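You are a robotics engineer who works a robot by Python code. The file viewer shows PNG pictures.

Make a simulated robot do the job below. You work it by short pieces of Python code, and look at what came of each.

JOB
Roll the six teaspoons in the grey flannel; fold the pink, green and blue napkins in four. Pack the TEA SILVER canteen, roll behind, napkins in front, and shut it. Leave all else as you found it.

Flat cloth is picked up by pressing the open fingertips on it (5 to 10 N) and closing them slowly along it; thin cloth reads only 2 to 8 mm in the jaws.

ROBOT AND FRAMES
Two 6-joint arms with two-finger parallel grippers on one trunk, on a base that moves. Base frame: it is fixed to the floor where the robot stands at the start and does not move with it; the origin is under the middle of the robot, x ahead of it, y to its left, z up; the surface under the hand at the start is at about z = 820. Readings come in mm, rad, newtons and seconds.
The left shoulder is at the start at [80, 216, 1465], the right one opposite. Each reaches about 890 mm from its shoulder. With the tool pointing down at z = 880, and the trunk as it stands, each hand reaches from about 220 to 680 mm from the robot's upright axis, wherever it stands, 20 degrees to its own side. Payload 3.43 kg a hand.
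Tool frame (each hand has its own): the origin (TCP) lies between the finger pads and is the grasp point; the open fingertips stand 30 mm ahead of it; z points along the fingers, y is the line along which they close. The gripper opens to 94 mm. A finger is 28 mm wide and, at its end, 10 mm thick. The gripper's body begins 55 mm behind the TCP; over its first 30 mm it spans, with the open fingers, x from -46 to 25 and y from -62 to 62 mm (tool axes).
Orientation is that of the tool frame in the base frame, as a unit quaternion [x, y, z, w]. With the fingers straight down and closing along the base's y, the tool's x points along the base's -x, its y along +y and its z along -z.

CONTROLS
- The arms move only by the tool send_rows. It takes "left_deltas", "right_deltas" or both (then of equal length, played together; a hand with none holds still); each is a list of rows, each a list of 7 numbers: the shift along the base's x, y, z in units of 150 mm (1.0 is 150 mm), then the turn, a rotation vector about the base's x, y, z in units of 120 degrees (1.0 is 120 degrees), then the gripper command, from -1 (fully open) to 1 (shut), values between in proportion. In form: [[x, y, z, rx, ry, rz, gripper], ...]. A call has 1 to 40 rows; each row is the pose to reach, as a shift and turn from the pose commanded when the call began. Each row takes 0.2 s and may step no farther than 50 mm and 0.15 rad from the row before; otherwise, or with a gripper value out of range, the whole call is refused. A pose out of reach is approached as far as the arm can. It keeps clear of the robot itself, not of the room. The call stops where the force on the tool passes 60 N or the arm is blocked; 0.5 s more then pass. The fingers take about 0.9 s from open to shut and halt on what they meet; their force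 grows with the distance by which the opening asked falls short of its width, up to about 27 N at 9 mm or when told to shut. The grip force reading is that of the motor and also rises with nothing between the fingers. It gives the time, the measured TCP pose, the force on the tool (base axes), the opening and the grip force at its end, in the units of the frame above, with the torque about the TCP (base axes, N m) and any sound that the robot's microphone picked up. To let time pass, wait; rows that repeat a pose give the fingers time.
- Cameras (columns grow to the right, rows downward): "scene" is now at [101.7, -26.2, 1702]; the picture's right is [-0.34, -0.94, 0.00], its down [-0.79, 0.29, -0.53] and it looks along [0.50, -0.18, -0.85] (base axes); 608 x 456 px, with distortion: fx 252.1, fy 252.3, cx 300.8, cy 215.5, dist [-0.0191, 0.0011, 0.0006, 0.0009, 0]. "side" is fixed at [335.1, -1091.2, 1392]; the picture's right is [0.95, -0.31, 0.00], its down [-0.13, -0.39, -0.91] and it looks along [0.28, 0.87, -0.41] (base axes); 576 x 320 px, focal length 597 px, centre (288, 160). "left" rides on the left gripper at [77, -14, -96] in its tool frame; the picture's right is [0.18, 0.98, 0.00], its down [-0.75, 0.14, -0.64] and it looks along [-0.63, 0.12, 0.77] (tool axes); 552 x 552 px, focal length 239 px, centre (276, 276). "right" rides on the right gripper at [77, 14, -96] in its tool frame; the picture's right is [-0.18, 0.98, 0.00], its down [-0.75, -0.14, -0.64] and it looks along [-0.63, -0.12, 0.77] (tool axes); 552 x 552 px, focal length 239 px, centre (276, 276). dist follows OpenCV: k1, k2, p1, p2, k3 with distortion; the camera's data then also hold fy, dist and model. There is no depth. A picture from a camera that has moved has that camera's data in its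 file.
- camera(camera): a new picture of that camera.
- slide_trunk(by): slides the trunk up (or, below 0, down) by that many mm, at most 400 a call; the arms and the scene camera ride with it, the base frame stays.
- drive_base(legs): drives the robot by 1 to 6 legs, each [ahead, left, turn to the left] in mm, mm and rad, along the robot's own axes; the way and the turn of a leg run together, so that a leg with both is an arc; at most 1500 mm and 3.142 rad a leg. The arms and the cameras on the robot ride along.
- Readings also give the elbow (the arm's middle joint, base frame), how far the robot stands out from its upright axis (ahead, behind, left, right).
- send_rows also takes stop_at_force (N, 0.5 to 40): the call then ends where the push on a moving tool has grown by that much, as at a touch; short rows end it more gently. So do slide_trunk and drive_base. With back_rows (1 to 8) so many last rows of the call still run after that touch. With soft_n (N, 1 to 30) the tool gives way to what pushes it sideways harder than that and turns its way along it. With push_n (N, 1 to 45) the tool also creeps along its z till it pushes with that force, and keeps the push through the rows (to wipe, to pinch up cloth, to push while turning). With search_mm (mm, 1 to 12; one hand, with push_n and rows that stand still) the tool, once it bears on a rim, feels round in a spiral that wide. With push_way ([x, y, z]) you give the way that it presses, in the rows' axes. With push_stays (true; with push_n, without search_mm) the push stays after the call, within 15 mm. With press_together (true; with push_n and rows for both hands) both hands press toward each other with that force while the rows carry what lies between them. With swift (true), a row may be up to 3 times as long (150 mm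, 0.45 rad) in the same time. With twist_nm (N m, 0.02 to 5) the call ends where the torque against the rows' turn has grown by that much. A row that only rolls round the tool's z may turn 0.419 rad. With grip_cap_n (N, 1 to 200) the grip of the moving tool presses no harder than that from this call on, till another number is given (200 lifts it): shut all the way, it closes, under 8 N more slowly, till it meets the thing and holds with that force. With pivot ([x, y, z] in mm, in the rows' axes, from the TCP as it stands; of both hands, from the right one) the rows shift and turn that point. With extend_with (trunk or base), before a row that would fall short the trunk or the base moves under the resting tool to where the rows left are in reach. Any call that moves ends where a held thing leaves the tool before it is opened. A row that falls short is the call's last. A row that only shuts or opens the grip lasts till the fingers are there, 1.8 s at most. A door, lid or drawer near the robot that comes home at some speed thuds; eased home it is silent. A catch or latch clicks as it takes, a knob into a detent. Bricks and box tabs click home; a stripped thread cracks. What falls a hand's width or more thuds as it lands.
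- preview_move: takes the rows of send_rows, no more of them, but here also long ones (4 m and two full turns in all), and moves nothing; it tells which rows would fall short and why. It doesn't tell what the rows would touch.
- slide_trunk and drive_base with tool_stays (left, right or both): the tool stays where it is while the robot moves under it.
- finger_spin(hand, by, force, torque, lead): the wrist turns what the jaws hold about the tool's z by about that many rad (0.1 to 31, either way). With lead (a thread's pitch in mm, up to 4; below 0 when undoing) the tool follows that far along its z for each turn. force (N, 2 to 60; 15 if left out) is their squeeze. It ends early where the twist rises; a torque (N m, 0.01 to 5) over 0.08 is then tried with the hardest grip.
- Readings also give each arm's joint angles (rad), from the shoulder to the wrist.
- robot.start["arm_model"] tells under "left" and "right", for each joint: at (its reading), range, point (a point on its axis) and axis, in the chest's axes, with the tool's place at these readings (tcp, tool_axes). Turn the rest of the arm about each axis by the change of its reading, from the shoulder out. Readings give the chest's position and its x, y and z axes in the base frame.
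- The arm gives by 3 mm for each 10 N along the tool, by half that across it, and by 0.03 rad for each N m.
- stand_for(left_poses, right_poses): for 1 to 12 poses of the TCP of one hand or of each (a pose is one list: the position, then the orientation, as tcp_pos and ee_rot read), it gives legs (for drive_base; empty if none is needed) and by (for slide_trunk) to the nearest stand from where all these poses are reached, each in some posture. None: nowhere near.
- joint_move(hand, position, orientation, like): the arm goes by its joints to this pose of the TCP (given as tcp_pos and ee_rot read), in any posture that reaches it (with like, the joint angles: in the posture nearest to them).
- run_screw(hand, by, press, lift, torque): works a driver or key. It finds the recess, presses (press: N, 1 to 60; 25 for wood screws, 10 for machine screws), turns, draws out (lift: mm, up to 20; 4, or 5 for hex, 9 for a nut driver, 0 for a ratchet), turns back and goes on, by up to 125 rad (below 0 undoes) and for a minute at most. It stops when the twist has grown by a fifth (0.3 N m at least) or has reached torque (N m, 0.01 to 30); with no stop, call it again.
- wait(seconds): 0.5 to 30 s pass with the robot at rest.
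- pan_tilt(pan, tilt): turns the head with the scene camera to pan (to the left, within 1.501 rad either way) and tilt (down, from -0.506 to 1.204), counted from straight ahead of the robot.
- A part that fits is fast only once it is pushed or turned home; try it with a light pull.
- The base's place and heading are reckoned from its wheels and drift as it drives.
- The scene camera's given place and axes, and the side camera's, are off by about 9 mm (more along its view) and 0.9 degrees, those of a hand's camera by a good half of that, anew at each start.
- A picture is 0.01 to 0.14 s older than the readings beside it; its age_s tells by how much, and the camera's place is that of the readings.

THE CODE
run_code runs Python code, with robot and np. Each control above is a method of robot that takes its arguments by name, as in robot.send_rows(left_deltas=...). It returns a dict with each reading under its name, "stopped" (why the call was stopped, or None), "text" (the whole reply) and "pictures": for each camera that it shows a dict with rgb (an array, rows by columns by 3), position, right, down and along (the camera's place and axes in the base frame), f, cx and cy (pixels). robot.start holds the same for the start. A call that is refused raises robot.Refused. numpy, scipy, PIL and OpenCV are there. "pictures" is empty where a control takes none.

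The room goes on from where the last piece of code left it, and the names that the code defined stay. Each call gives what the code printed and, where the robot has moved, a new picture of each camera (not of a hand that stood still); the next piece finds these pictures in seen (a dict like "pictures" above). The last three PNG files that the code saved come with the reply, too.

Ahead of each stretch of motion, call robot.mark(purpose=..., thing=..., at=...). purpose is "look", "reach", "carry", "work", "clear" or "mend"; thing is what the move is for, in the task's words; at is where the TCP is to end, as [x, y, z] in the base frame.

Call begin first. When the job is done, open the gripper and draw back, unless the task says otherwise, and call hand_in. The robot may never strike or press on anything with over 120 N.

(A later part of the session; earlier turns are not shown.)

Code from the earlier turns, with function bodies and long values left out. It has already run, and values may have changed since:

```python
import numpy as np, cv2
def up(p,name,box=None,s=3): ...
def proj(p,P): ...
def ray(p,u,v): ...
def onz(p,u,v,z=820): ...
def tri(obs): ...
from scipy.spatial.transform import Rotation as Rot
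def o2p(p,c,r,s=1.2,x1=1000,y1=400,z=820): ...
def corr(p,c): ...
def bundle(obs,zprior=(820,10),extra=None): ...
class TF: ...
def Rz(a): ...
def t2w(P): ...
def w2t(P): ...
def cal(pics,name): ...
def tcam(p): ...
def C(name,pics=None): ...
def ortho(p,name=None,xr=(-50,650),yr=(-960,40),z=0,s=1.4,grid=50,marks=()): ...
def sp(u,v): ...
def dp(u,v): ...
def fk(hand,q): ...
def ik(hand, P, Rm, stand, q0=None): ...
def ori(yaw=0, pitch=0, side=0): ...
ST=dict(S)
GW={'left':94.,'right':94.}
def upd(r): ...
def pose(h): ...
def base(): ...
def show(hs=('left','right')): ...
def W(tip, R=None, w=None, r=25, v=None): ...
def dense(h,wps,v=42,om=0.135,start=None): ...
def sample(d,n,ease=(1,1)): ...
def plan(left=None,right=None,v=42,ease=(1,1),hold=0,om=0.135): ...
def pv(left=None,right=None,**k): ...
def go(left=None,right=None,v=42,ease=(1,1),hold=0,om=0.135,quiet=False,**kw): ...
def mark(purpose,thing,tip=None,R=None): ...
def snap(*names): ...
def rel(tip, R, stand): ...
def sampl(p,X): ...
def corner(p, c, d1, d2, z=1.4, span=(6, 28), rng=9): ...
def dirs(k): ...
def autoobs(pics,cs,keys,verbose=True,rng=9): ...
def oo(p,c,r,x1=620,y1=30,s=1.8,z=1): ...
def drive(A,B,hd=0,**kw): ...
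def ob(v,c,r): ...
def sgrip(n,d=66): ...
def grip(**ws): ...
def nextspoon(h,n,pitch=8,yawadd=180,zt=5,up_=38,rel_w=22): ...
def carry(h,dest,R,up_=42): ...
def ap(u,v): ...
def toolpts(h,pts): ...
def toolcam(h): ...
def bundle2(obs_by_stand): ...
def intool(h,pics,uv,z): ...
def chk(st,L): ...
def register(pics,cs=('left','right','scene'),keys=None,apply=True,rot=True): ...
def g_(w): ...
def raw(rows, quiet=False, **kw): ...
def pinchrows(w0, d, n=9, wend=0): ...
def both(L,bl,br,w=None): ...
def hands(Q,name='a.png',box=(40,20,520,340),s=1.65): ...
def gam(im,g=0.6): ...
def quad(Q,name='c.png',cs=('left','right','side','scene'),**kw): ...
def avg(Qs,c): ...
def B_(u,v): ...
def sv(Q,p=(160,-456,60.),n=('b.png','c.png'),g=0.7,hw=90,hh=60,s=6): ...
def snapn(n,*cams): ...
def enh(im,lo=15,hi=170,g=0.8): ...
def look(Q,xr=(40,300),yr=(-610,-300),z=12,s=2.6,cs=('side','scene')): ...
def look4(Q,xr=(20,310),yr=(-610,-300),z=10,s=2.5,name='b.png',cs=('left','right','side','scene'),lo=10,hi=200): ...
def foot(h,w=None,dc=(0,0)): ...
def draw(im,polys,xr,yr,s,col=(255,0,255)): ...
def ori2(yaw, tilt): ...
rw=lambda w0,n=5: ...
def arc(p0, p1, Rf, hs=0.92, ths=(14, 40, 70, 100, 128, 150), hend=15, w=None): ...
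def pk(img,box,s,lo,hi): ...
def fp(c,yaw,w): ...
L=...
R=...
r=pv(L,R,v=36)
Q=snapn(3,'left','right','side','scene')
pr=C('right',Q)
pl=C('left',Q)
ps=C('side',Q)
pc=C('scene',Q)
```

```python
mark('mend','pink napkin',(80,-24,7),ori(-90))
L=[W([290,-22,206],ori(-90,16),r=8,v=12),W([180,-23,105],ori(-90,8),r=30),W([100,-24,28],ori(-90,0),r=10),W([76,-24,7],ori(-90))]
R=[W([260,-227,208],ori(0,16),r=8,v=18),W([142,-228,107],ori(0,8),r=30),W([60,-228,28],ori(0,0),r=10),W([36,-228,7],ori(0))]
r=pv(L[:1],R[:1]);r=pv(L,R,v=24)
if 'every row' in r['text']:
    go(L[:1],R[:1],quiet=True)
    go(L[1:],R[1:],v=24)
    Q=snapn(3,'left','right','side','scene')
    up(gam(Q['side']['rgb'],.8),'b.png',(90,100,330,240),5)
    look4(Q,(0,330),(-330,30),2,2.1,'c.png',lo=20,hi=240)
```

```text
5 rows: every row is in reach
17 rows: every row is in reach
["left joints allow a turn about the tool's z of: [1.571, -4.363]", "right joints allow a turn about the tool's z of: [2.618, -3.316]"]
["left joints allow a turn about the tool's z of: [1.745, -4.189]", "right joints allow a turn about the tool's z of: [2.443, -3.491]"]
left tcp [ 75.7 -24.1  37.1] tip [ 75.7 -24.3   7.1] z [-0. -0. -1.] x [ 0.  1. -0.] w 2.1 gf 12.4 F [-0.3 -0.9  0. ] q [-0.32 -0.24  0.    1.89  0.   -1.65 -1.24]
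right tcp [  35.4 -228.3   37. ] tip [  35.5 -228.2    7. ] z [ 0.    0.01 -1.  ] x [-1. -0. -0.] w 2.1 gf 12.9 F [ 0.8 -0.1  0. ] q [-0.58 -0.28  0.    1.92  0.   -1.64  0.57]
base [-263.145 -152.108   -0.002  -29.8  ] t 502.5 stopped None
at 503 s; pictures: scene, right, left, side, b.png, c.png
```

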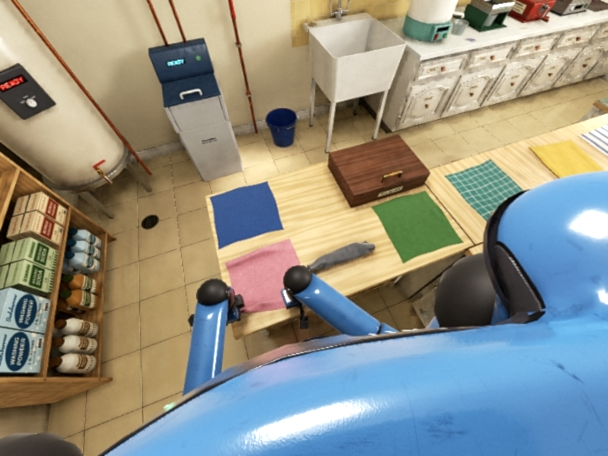

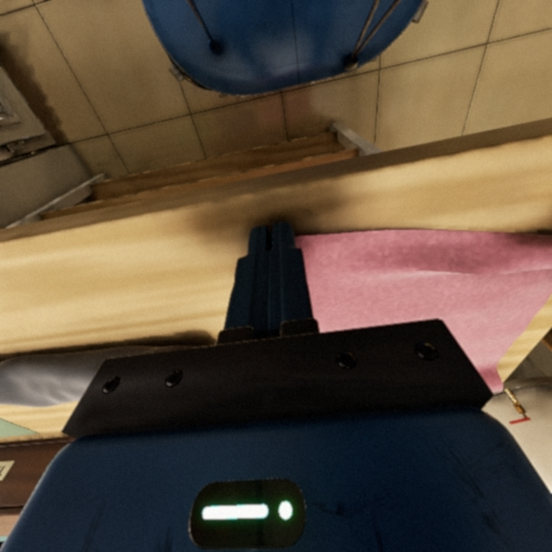

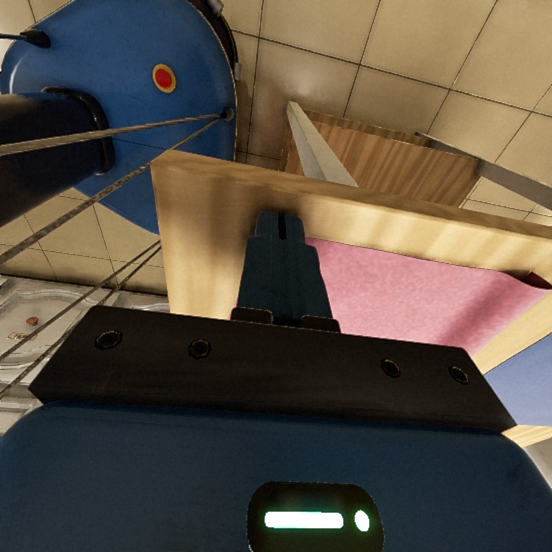

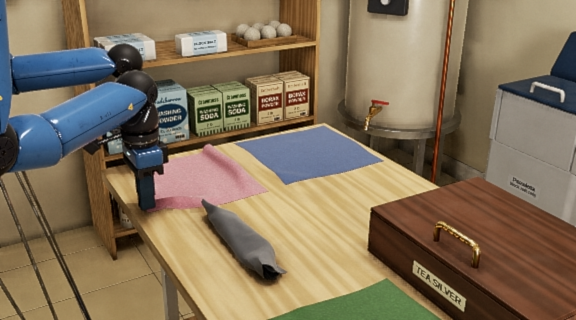

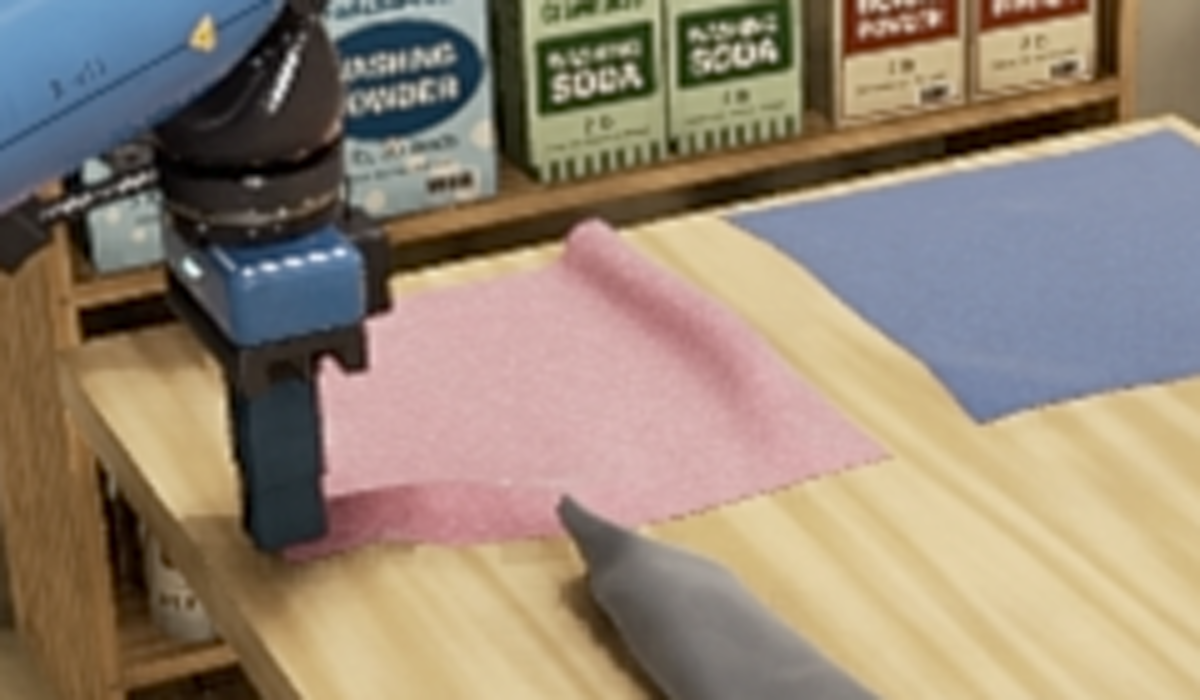

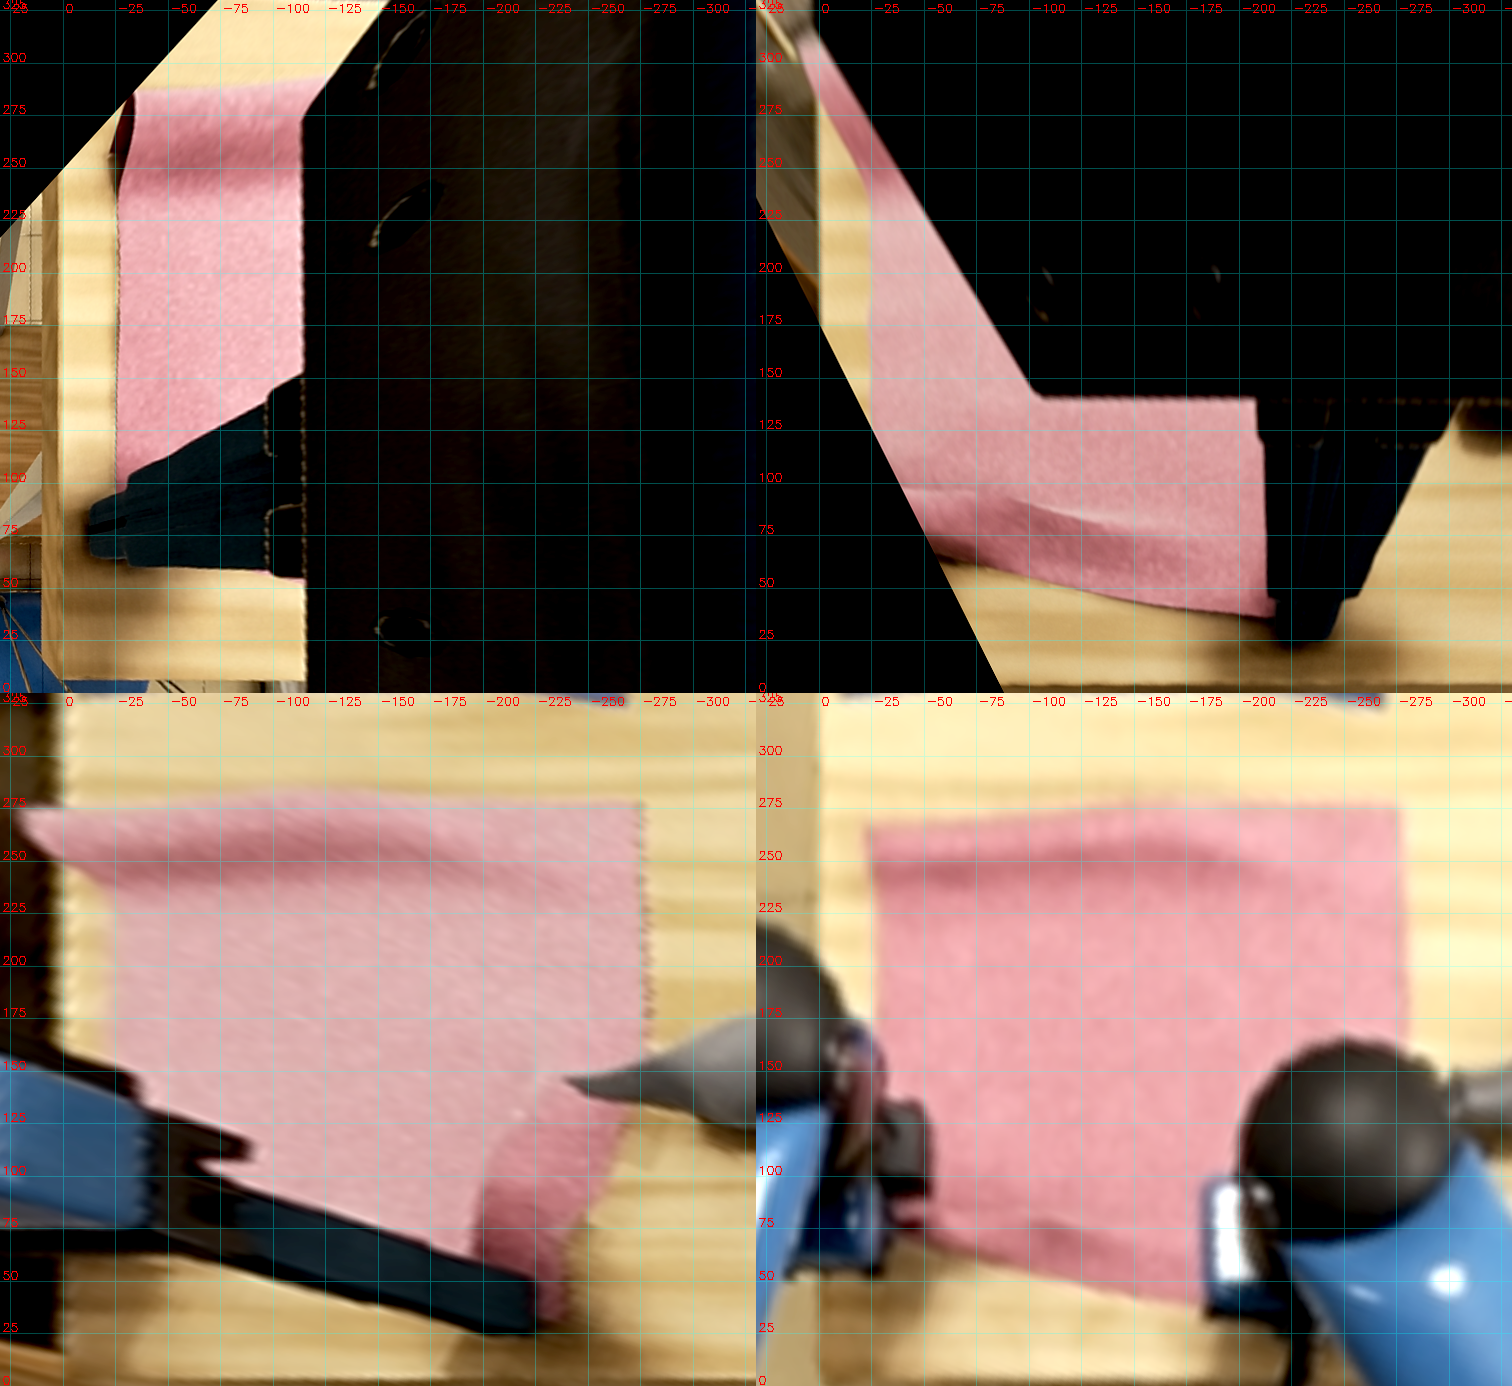

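```python
mark('reach','centre line of the pink napkin',(158,-42,24),ori(-90))
go([W([76,-24,5],ori(-90),26,v=2)],[W([36,-228,5],ori(0),26,v=2)],quiet=True,hold=1)
L=[W([78,-24,45],ori(-90),30,r=15),W([150,-41,48],ori(-91),48,r=15),W([157,-42,24],ori(-92),48)]
R=[W([40,-228,48],ori(5),30,r=15),W([140,-260,52],ori(80),48,r=15),W([149,-263,26],ori(88),48)]
go(L,R,v=30)
Q=snapn(4,'left','right','side','scene')
up(gam(Q['side']['rgb'],.8),'b.png',(90,100,330,240),5)
look4(Q,(0,330),(-330,30),2,2.1,'c.png',lo=20,hi=240)
```

```text
["left joints allow a turn about the tool's z of: [1.745, -4.189]", "right joints allow a turn about the tool's z of: [2.443, -3.491]"]
["left joints allow a turn about the tool's z of: [1.571, -4.189]", "right joints allow a turn about the tool's z of: [4.189, -1.745]"]
left tcp [156.7 -41.4  54.3] tip [156.7 -41.4  24.3] z [-0. -0. -1.] x [ 0.03  1.   -0.  ] w 48.1 gf 0.1 F [-0.2 -0.4  0.6] q [-0.3  -0.01  0.    1.72  0.   -1.71 -1.31]
right tcp [ 149.3 -262.8   55.6] tip [ 149.3 -262.7   25.6] z [ 0.  0. -1.] x [-0.03 -1.   -0.  ] w 49.1 gf 0.0 F [ 1.7 -1.2 -0.9] q [-0.31 -0.03  0.    1.74  0.   -1.71 -1.23]
base [-263.048 -152.129   -0.001  -29.8  ] t 506.8 stopped None
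at 507 s; pictures: scene, right, left, side, b.png, c.png
```

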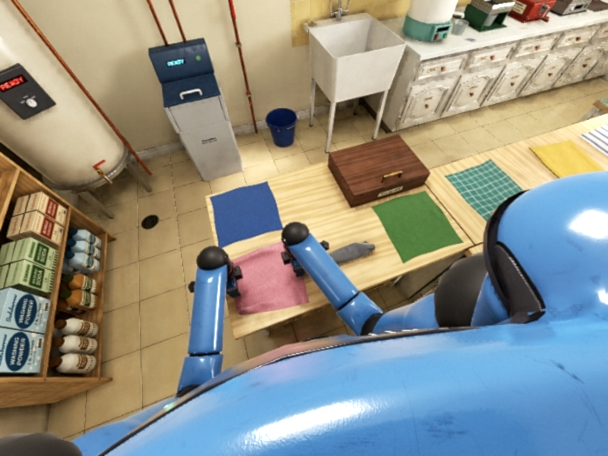

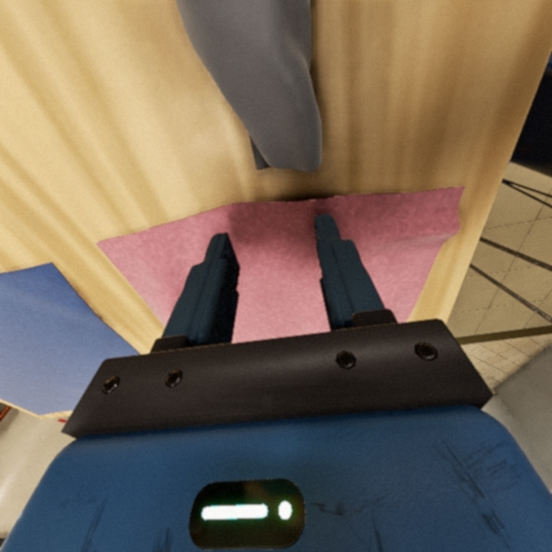

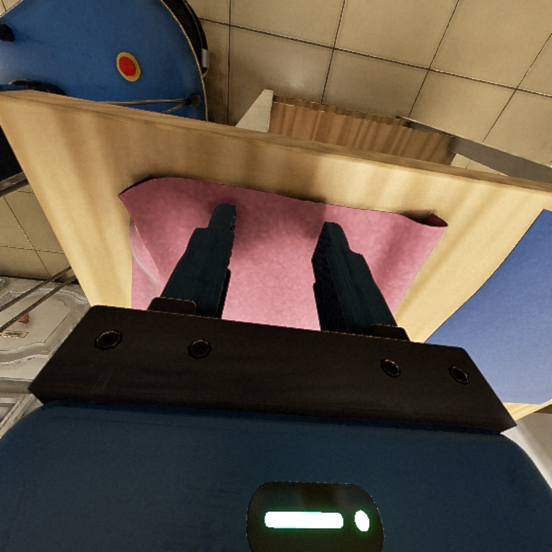

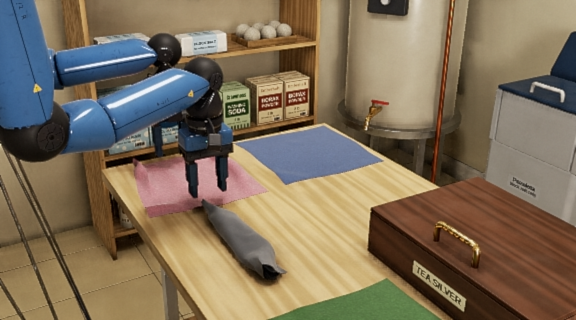

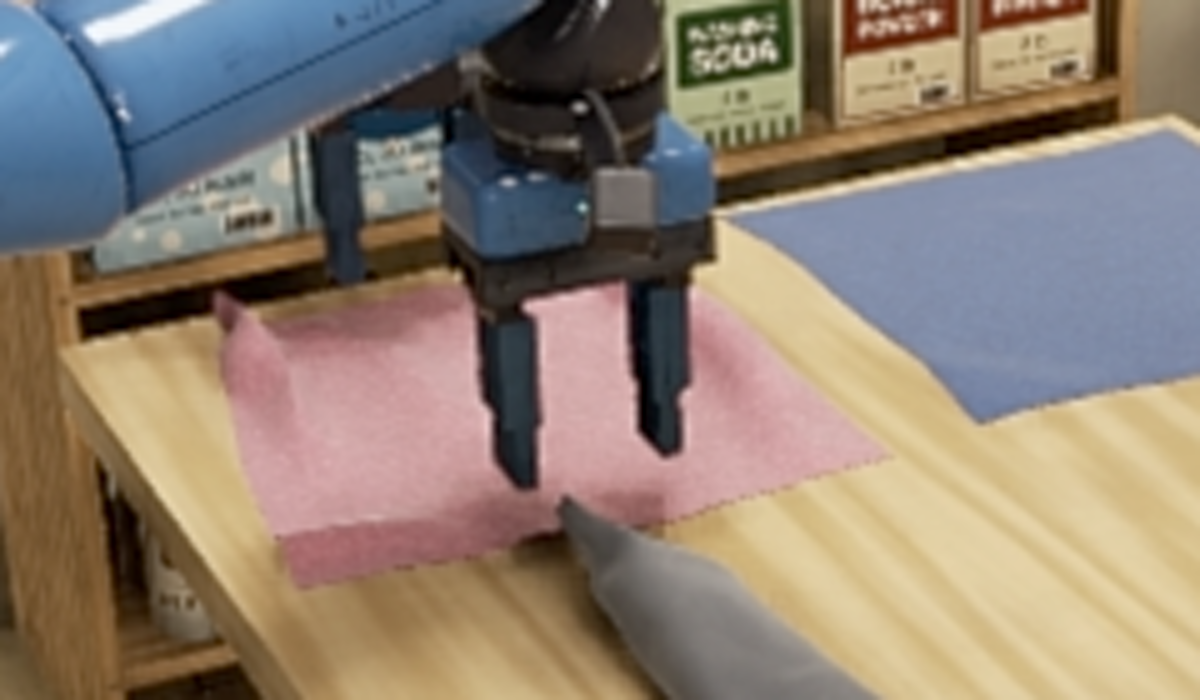

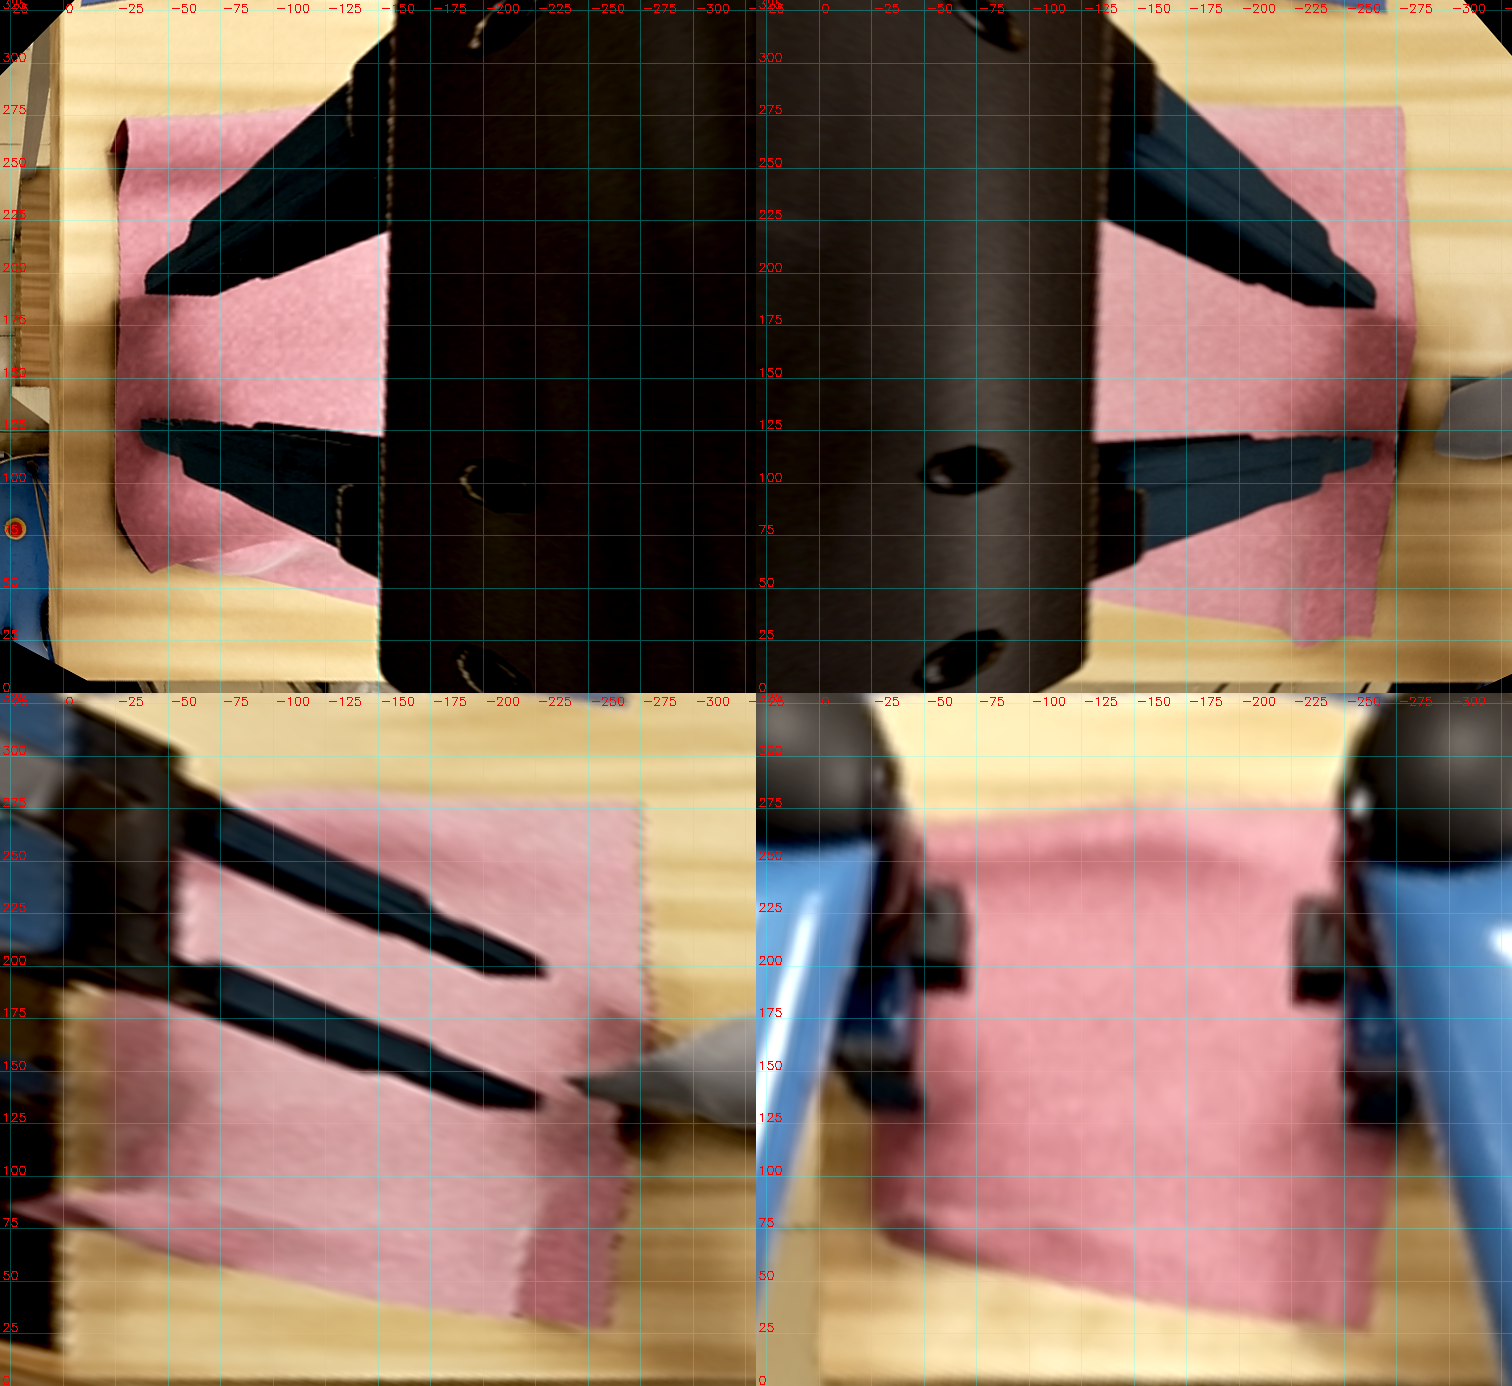

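```python
mark('work','fold the pink napkin in half',(159,-42,2),ori(-92))
go([W([159,-42,2.8],ori(-92))],[W([152,-264.5,2.8],ori(88))],v=11,quiet=True)
raw({'left':rw(GW['left']),'right':rw(GW['right'])},push_n=8)
if min(ST['left_width'],ST['right_width'])>1:
    mark('work','fold the pink napkin in half',(160,-42,122),ori(-92,8))
    go([W([162,-41.5,126],ori(-92,8))],[W([155,-265,126],ori(88,8))],v=24)
    robot.wait(seconds=0.6)
Q=snapn(2,'left','right','side','scene');hands(Q,'a.png',(140,80,420,310),2.8)
up(gam(Q['side']['rgb'],.8),'b.png',(90,80,330,240),5)
up(Q['scene']['rgb'],'c.png',(190,220,350,340),6)
```

```text
["left joints allow a turn about the tool's z of: [1.571, -4.189]", "right joints allow a turn about the tool's z of: [4.189, -1.745]"]
['left_mean force: [-0.63, -0.11, 7.74]', 'right_mean force: [0.59, -1.06, 7.75]']
left tcp [159.4 -42.6  31.8] tip [159.6 -42.6   1.8] z [ 0.  0. -1.] x [0.04 1.   0.  ] w 2.3 gf 4.6 F [-0.4  0.3  7.9] q [-0.3  -0.    0.    1.64 -0.   -1.63 -1.3 ]
right tcp [ 152.3 -264.5   32. ] tip [ 152.3 -264.6    2. ] z [-0. -0. -1.] x [-0.03 -1.    0.  ] w 2.6 gf 4.2 F [-0.5 -2.2  9.7] q [-0.31 -0.02  0.    1.66 -0.   -1.64 -1.24]
base [-263.048 -152.129   -0.002  -29.9  ] t 515.8 stopped None
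["left joints allow a turn about the tool's z of: [1.571, -4.189]", "right joints allow a turn about the tool's z of: [4.189, -1.745]"]
left tcp [157.9 -40.6 152.2] tip [161.9 -40.7 122.5] z [ 0.13 -0.   -0.99] x [0.04 1.   0.  ] w 2.3 gf 4.5 F [ 0.  -2.3 -0.6] q [-0.32 -0.04  0.    2.06 -0.04 -1.89 -1.3 ]
right tcp [ 150.6 -265.7  151.8] tip [ 154.8 -265.6  122.1] z [ 0.14  0.   -0.99] x [-0.04 -1.   -0.01] w 2.3 gf 3.9 F [ 1.3  0.  -0.6] q [-0.33 -0.06  0.    2.07 -0.04 -1.88 -1.23]
base [-263.048 -152.129   -0.002  -29.8  ] t 517.8 stopped None
at 519 s; pictures: scene, right, left, side, a.png, b.png, c.png
```

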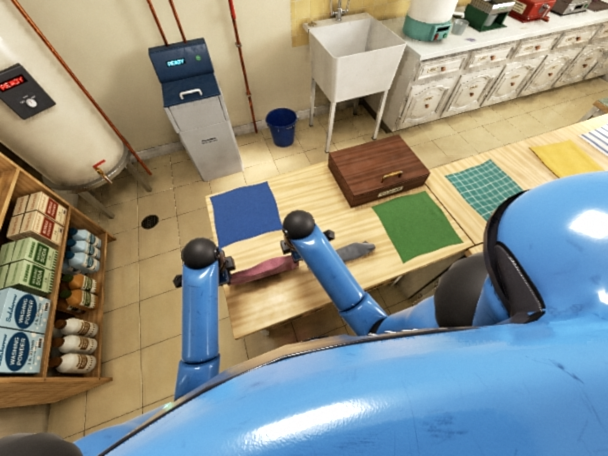

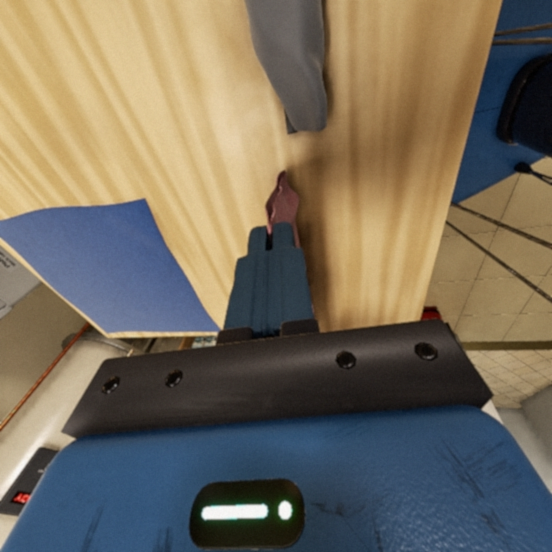

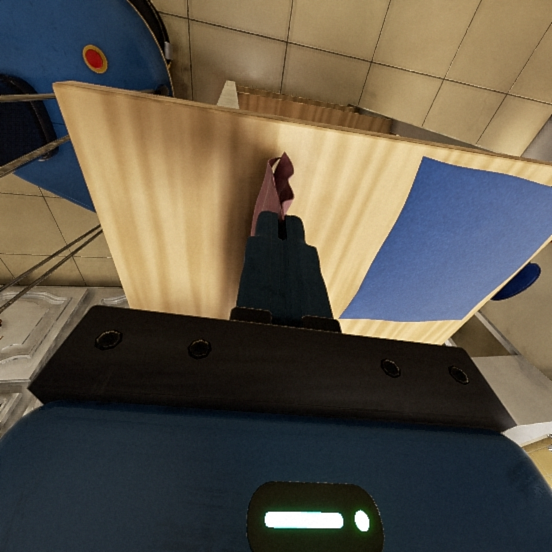

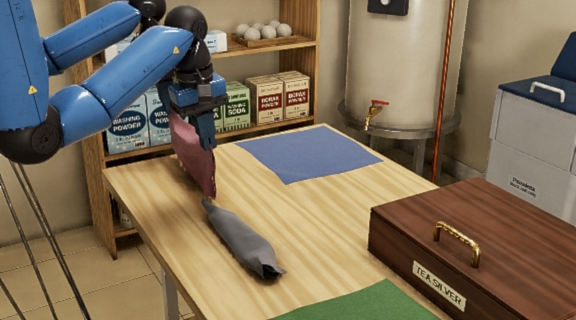

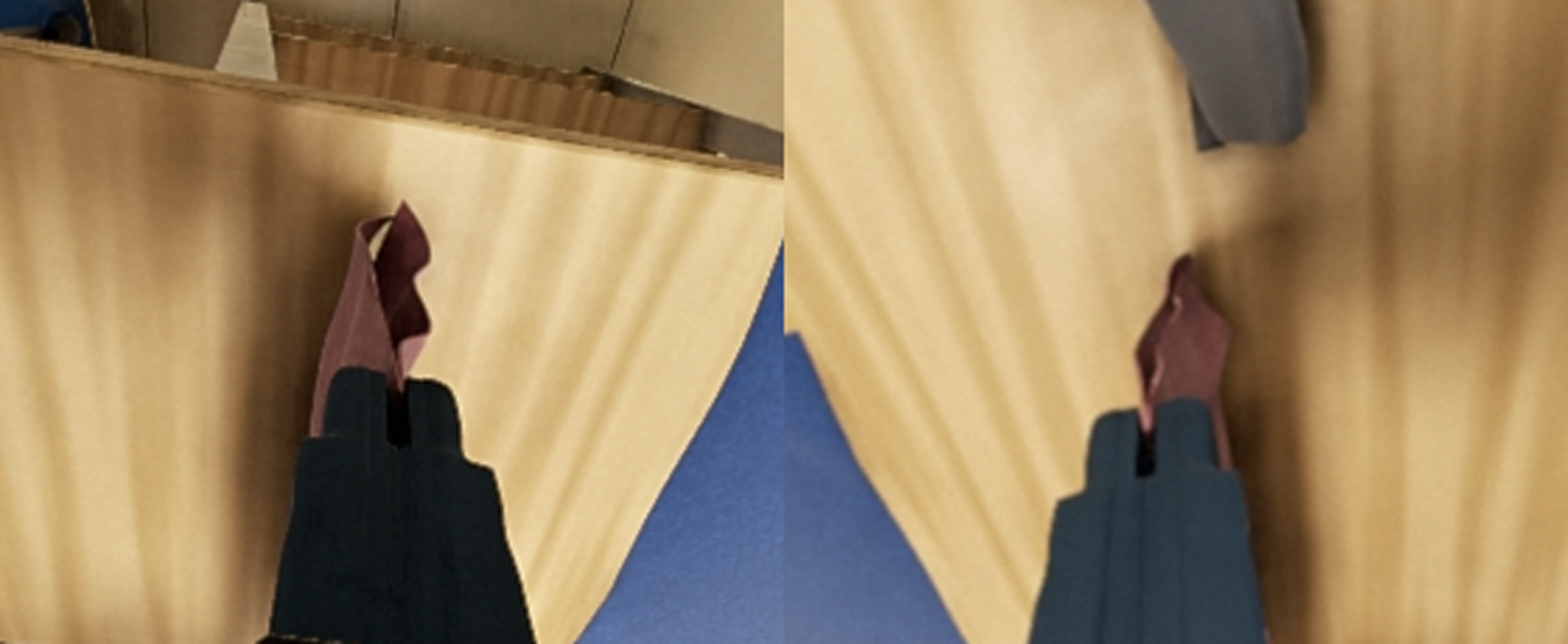

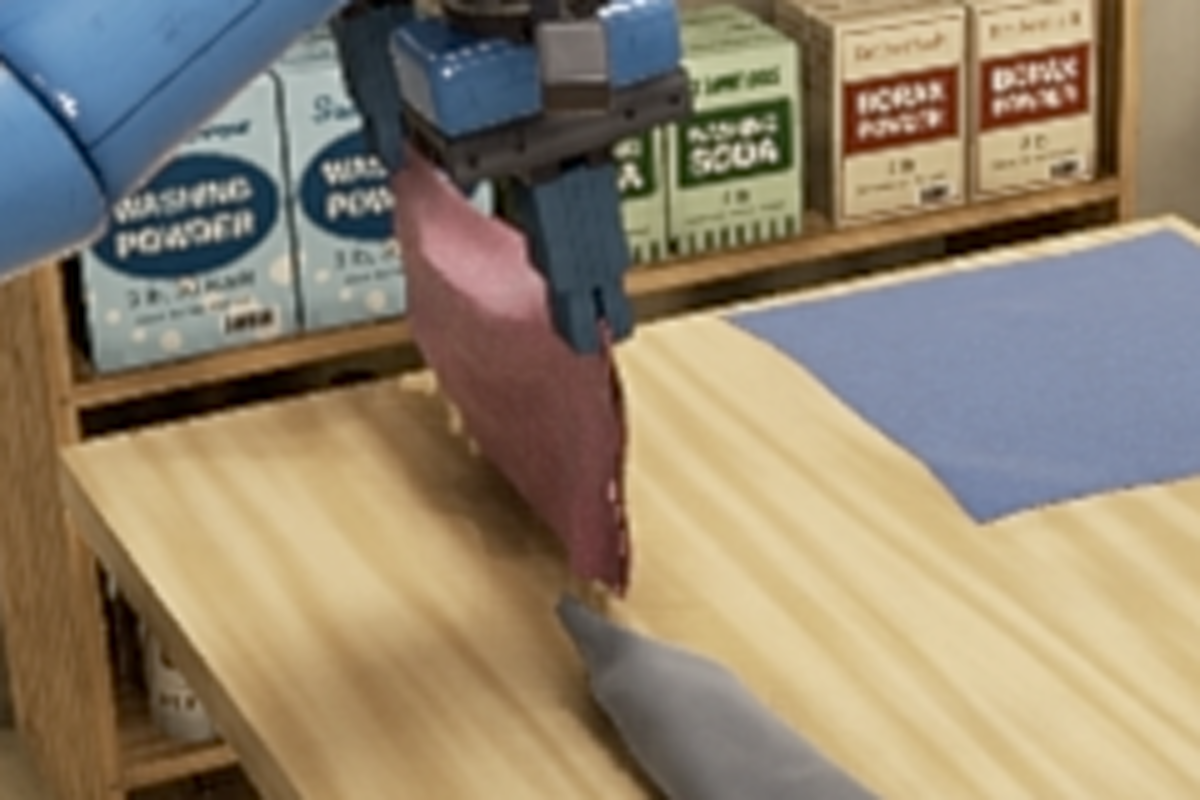

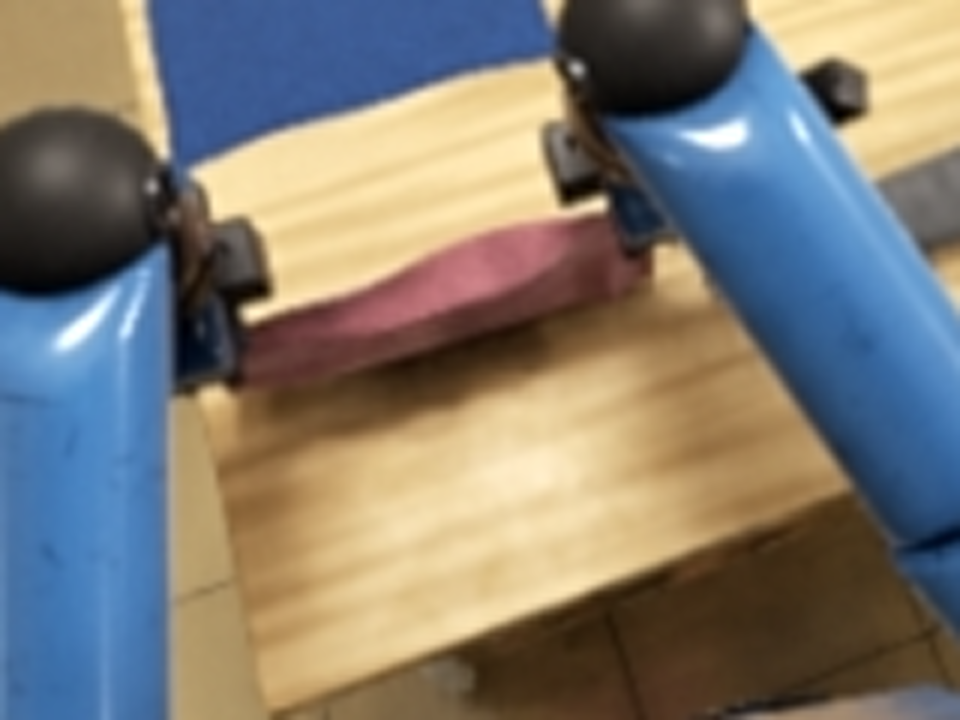

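```python
def pair(c,phi,d,h,tilt=0,w=None,r=20,v=None,pitch=0):
    # two hands d apart about c (A,B); phi: clockwise turn (deg); tilt>0: fingers point along u (the former +A)
    f=np.radians(phi);vv=np.array([np.sin(f),np.cos(f)]);c=np.array(c,float)
    P=Rot.from_rotvec([0,-np.radians(pitch),0]).as_matrix()@Rz(-f)
    return (W([*(c+vv*d/2),h],P@ori(-90,tilt),w,r=r,v=v),W([*(c-vv*d/2),h],P@ori(90,tilt),w,r=r,v=v))
def two(*ps):return [p[0] for p in ps],[p[1] for p in ps]
d=225
L1,R1=two(pair((168,-185),30,d,122,pitch=7),pair((172,-235),62,d,122,pitch=6),pair((172,-266),90,d,118,pitch=5))
L2,R2=two(pair((172,-256),90,d,104,pitch=3,r=8),pair((172,-208),90,d,58,8),pair((172,-156),90,d,11,20))
r=pv(L1+L2,R1+R2,v=28)
if 'every row' in r['text']:
    mark('work','fold the pink napkin in half',(284,-156,11),ori(-180))
    go(L1,R1,v=28,om=0.11,quiet=True)
    go(L2,R2,v=18)
    Q=snapn(3,'left','right','side','scene');hands(Q,'a.png',(90,100,470,330),2.1)
    up(gam(Q['side']['rgb'],.8),'b.png',(90,100,330,240),5)
    look4(Q,(10,330),(-330,-90),2,2.2,'c.png',lo=20,hi=240)
```

```text
19 rows: right hand would fall short: row 18, 19 (row 18: the arm would meet the other arm; short by 16.0 mm and 0.052 rad; the last pose is in reach with the trunk moved by 50.0 mm; with extend_with the robot looks for a place from which the rows are in reach)
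at 519 s; pictures: scene, side
```

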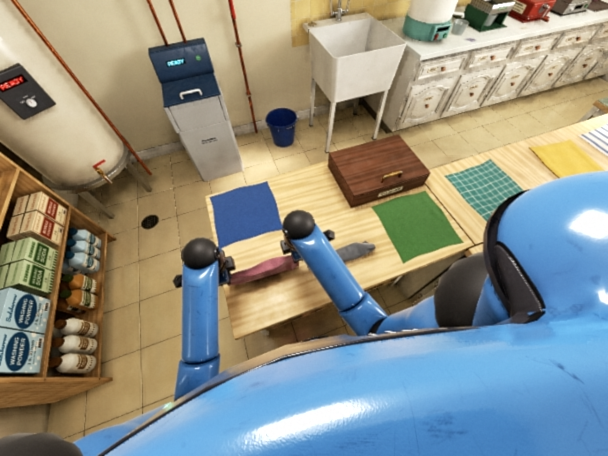

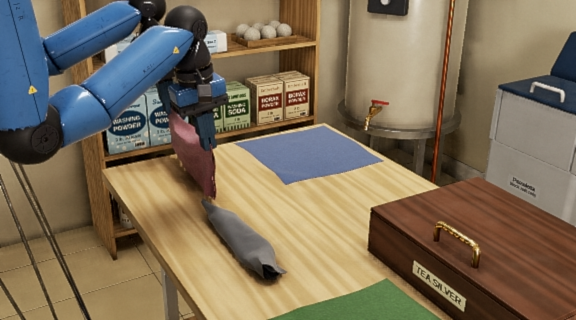

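```python
def segd(a0,a1,b0,b1):
    s=np.linspace(0,1,30)[:,None];A_=a0+(a1-a0)*s;B_=b0+(b1-b0)*s
    return np.linalg.norm(A_[:,None]-B_[None],axis=2).min()
def clear(l,r_,st=None):
    st=base() if st is None else st;P={}
    for h,w in(('left',l),('right',r_)):
        R=w['R'];e,q,el=ik(h,w['tip']-30*R[:,2],R,st);wr=w['tip']-235*R[:,2]
        P[h]=[(el,wr),(wr,w['tip']-100*R[:,2])];P[h+'q']=(round(e),q[[3,5,6]].round(2))
    return round(min(segd(*a,*b) for a in P['left'] for b in P['right'])),P['leftq'],P['rightq']
for ph in(90,80,70):
  for B,t in((-156,20),(-156,0),(-126,0)):print(ph,B,t,clear(*pair((172,B),ph,d,11,t)))
```

```text
90 -156 20 (77, (0, array([ 1.1, -1.4, -2.9])), (0, array([ 1.55, -1.88,  0.84])))
90 -156 0 (104, (0, array([ 0.99, -1.48, -2.7 ])), (0, array([ 1.77, -1.68,  0.72])))
90 -126 0 (92, (0, array([ 1.06, -1.51, -2.76])), (0, array([ 1.71, -1.67,  0.78])))
80 -156 20 (100, (0, array([ 1.2 , -1.38, -2.74])), (0, array([ 1.62, -1.84,  0.65])))
80 -156 0 (128, (0, array([ 1.05, -1.5 , -2.56])), (0, array([ 1.8 , -1.68,  0.49])))
80 -126 0 (117, (0, array([ 1.11, -1.53, -2.62])), (0, array([ 1.75, -1.67,  0.56])))
70 -156 20 (127, (0, array([ 1.3 , -1.37, -2.59])), (0, array([ 1.69, -1.79,  0.45])))
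70 -156 0 (151, (0, array([ 1.12, -1.53, -2.42])), (0, array([ 1.82, -1.67,  0.26])))
70 -126 0 (141, (0, array([ 1.17, -1.55, -2.48])), (0, array([ 1.77, -1.68,  0.33])))
at 519 s; pictures: none, as the robot has not moved
```

```python
ph=82;uu=np.array([np.cos(np.radians(ph)),-np.sin(np.radians(ph))]);c0=np.array([178,-266.])
L1,R1=two(pair((168,-185),28,d,122,pitch=7),pair((174,-235),58,d,122,pitch=6),pair(c0,ph,d,118,pitch=5))
L2,R2=two(pair(c0-10*uu,ph,d,104,pitch=3,r=8),pair(c0-58*uu,ph,d,58,3),pair(c0-110*uu,ph,d,10,6))
r=pv(L1+L2,R1+R2,v=28)
if 'every row' in r['text']:
    mark('work','fold the pink napkin in half',L2[-1]['tip'],L2[-1]['R'])
    go(L1,R1,v=28,om=0.11,quiet=True)
    go(L2,R2,v=18)
    Q=snapn(3,'left','right','side','scene');hands(Q,'a.png',(90,100,470,330),2.1)
    up(gam(Q['side']['rgb'],.8),'b.png',(90,100,330,240),5)
    look4(Q,(10,330),(-330,-90),2,2.2,'c.png',lo=20,hi=240)
```

```text
18 rows: every row is in reach
["left joints allow a turn about the tool's z of: [0.524, -5.411]", "right joints allow a turn about the tool's z of: [2.793, -3.142]"]
["left joints allow a turn about the tool's z of: [0.349, -5.585]", "right joints allow a turn about the tool's z of: [2.269, -3.491]"]
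left tcp [ 273.7 -138.8   39.6] tip [ 274.2 -141.7    9.8] z [ 0.02 -0.1  -0.99] x [0.99 0.14 0.  ] w 2.3 gf 5.0 F [ 0.3 -1.  -0.1] q [-0.38  0.38  0.    1.16  0.09 -1.48 -2.62]
right tcp [  50.3 -169.8   40.1] tip [  50.6 -172.8   10.3] z [ 0.01 -0.1  -0.99] x [-0.99 -0.14  0.  ] w 2.3 gf 3.9 F [-0.3 -0.3  1.3] q [-0.77 -0.11  0.    1.78 -0.08 -1.73  0.61]
base [-263.048 -152.129   -0.002  -29.8  ] t 525.2 stopped None
at 525 s; pictures: scene, right, left, side, a.png, b.png, c.png
```

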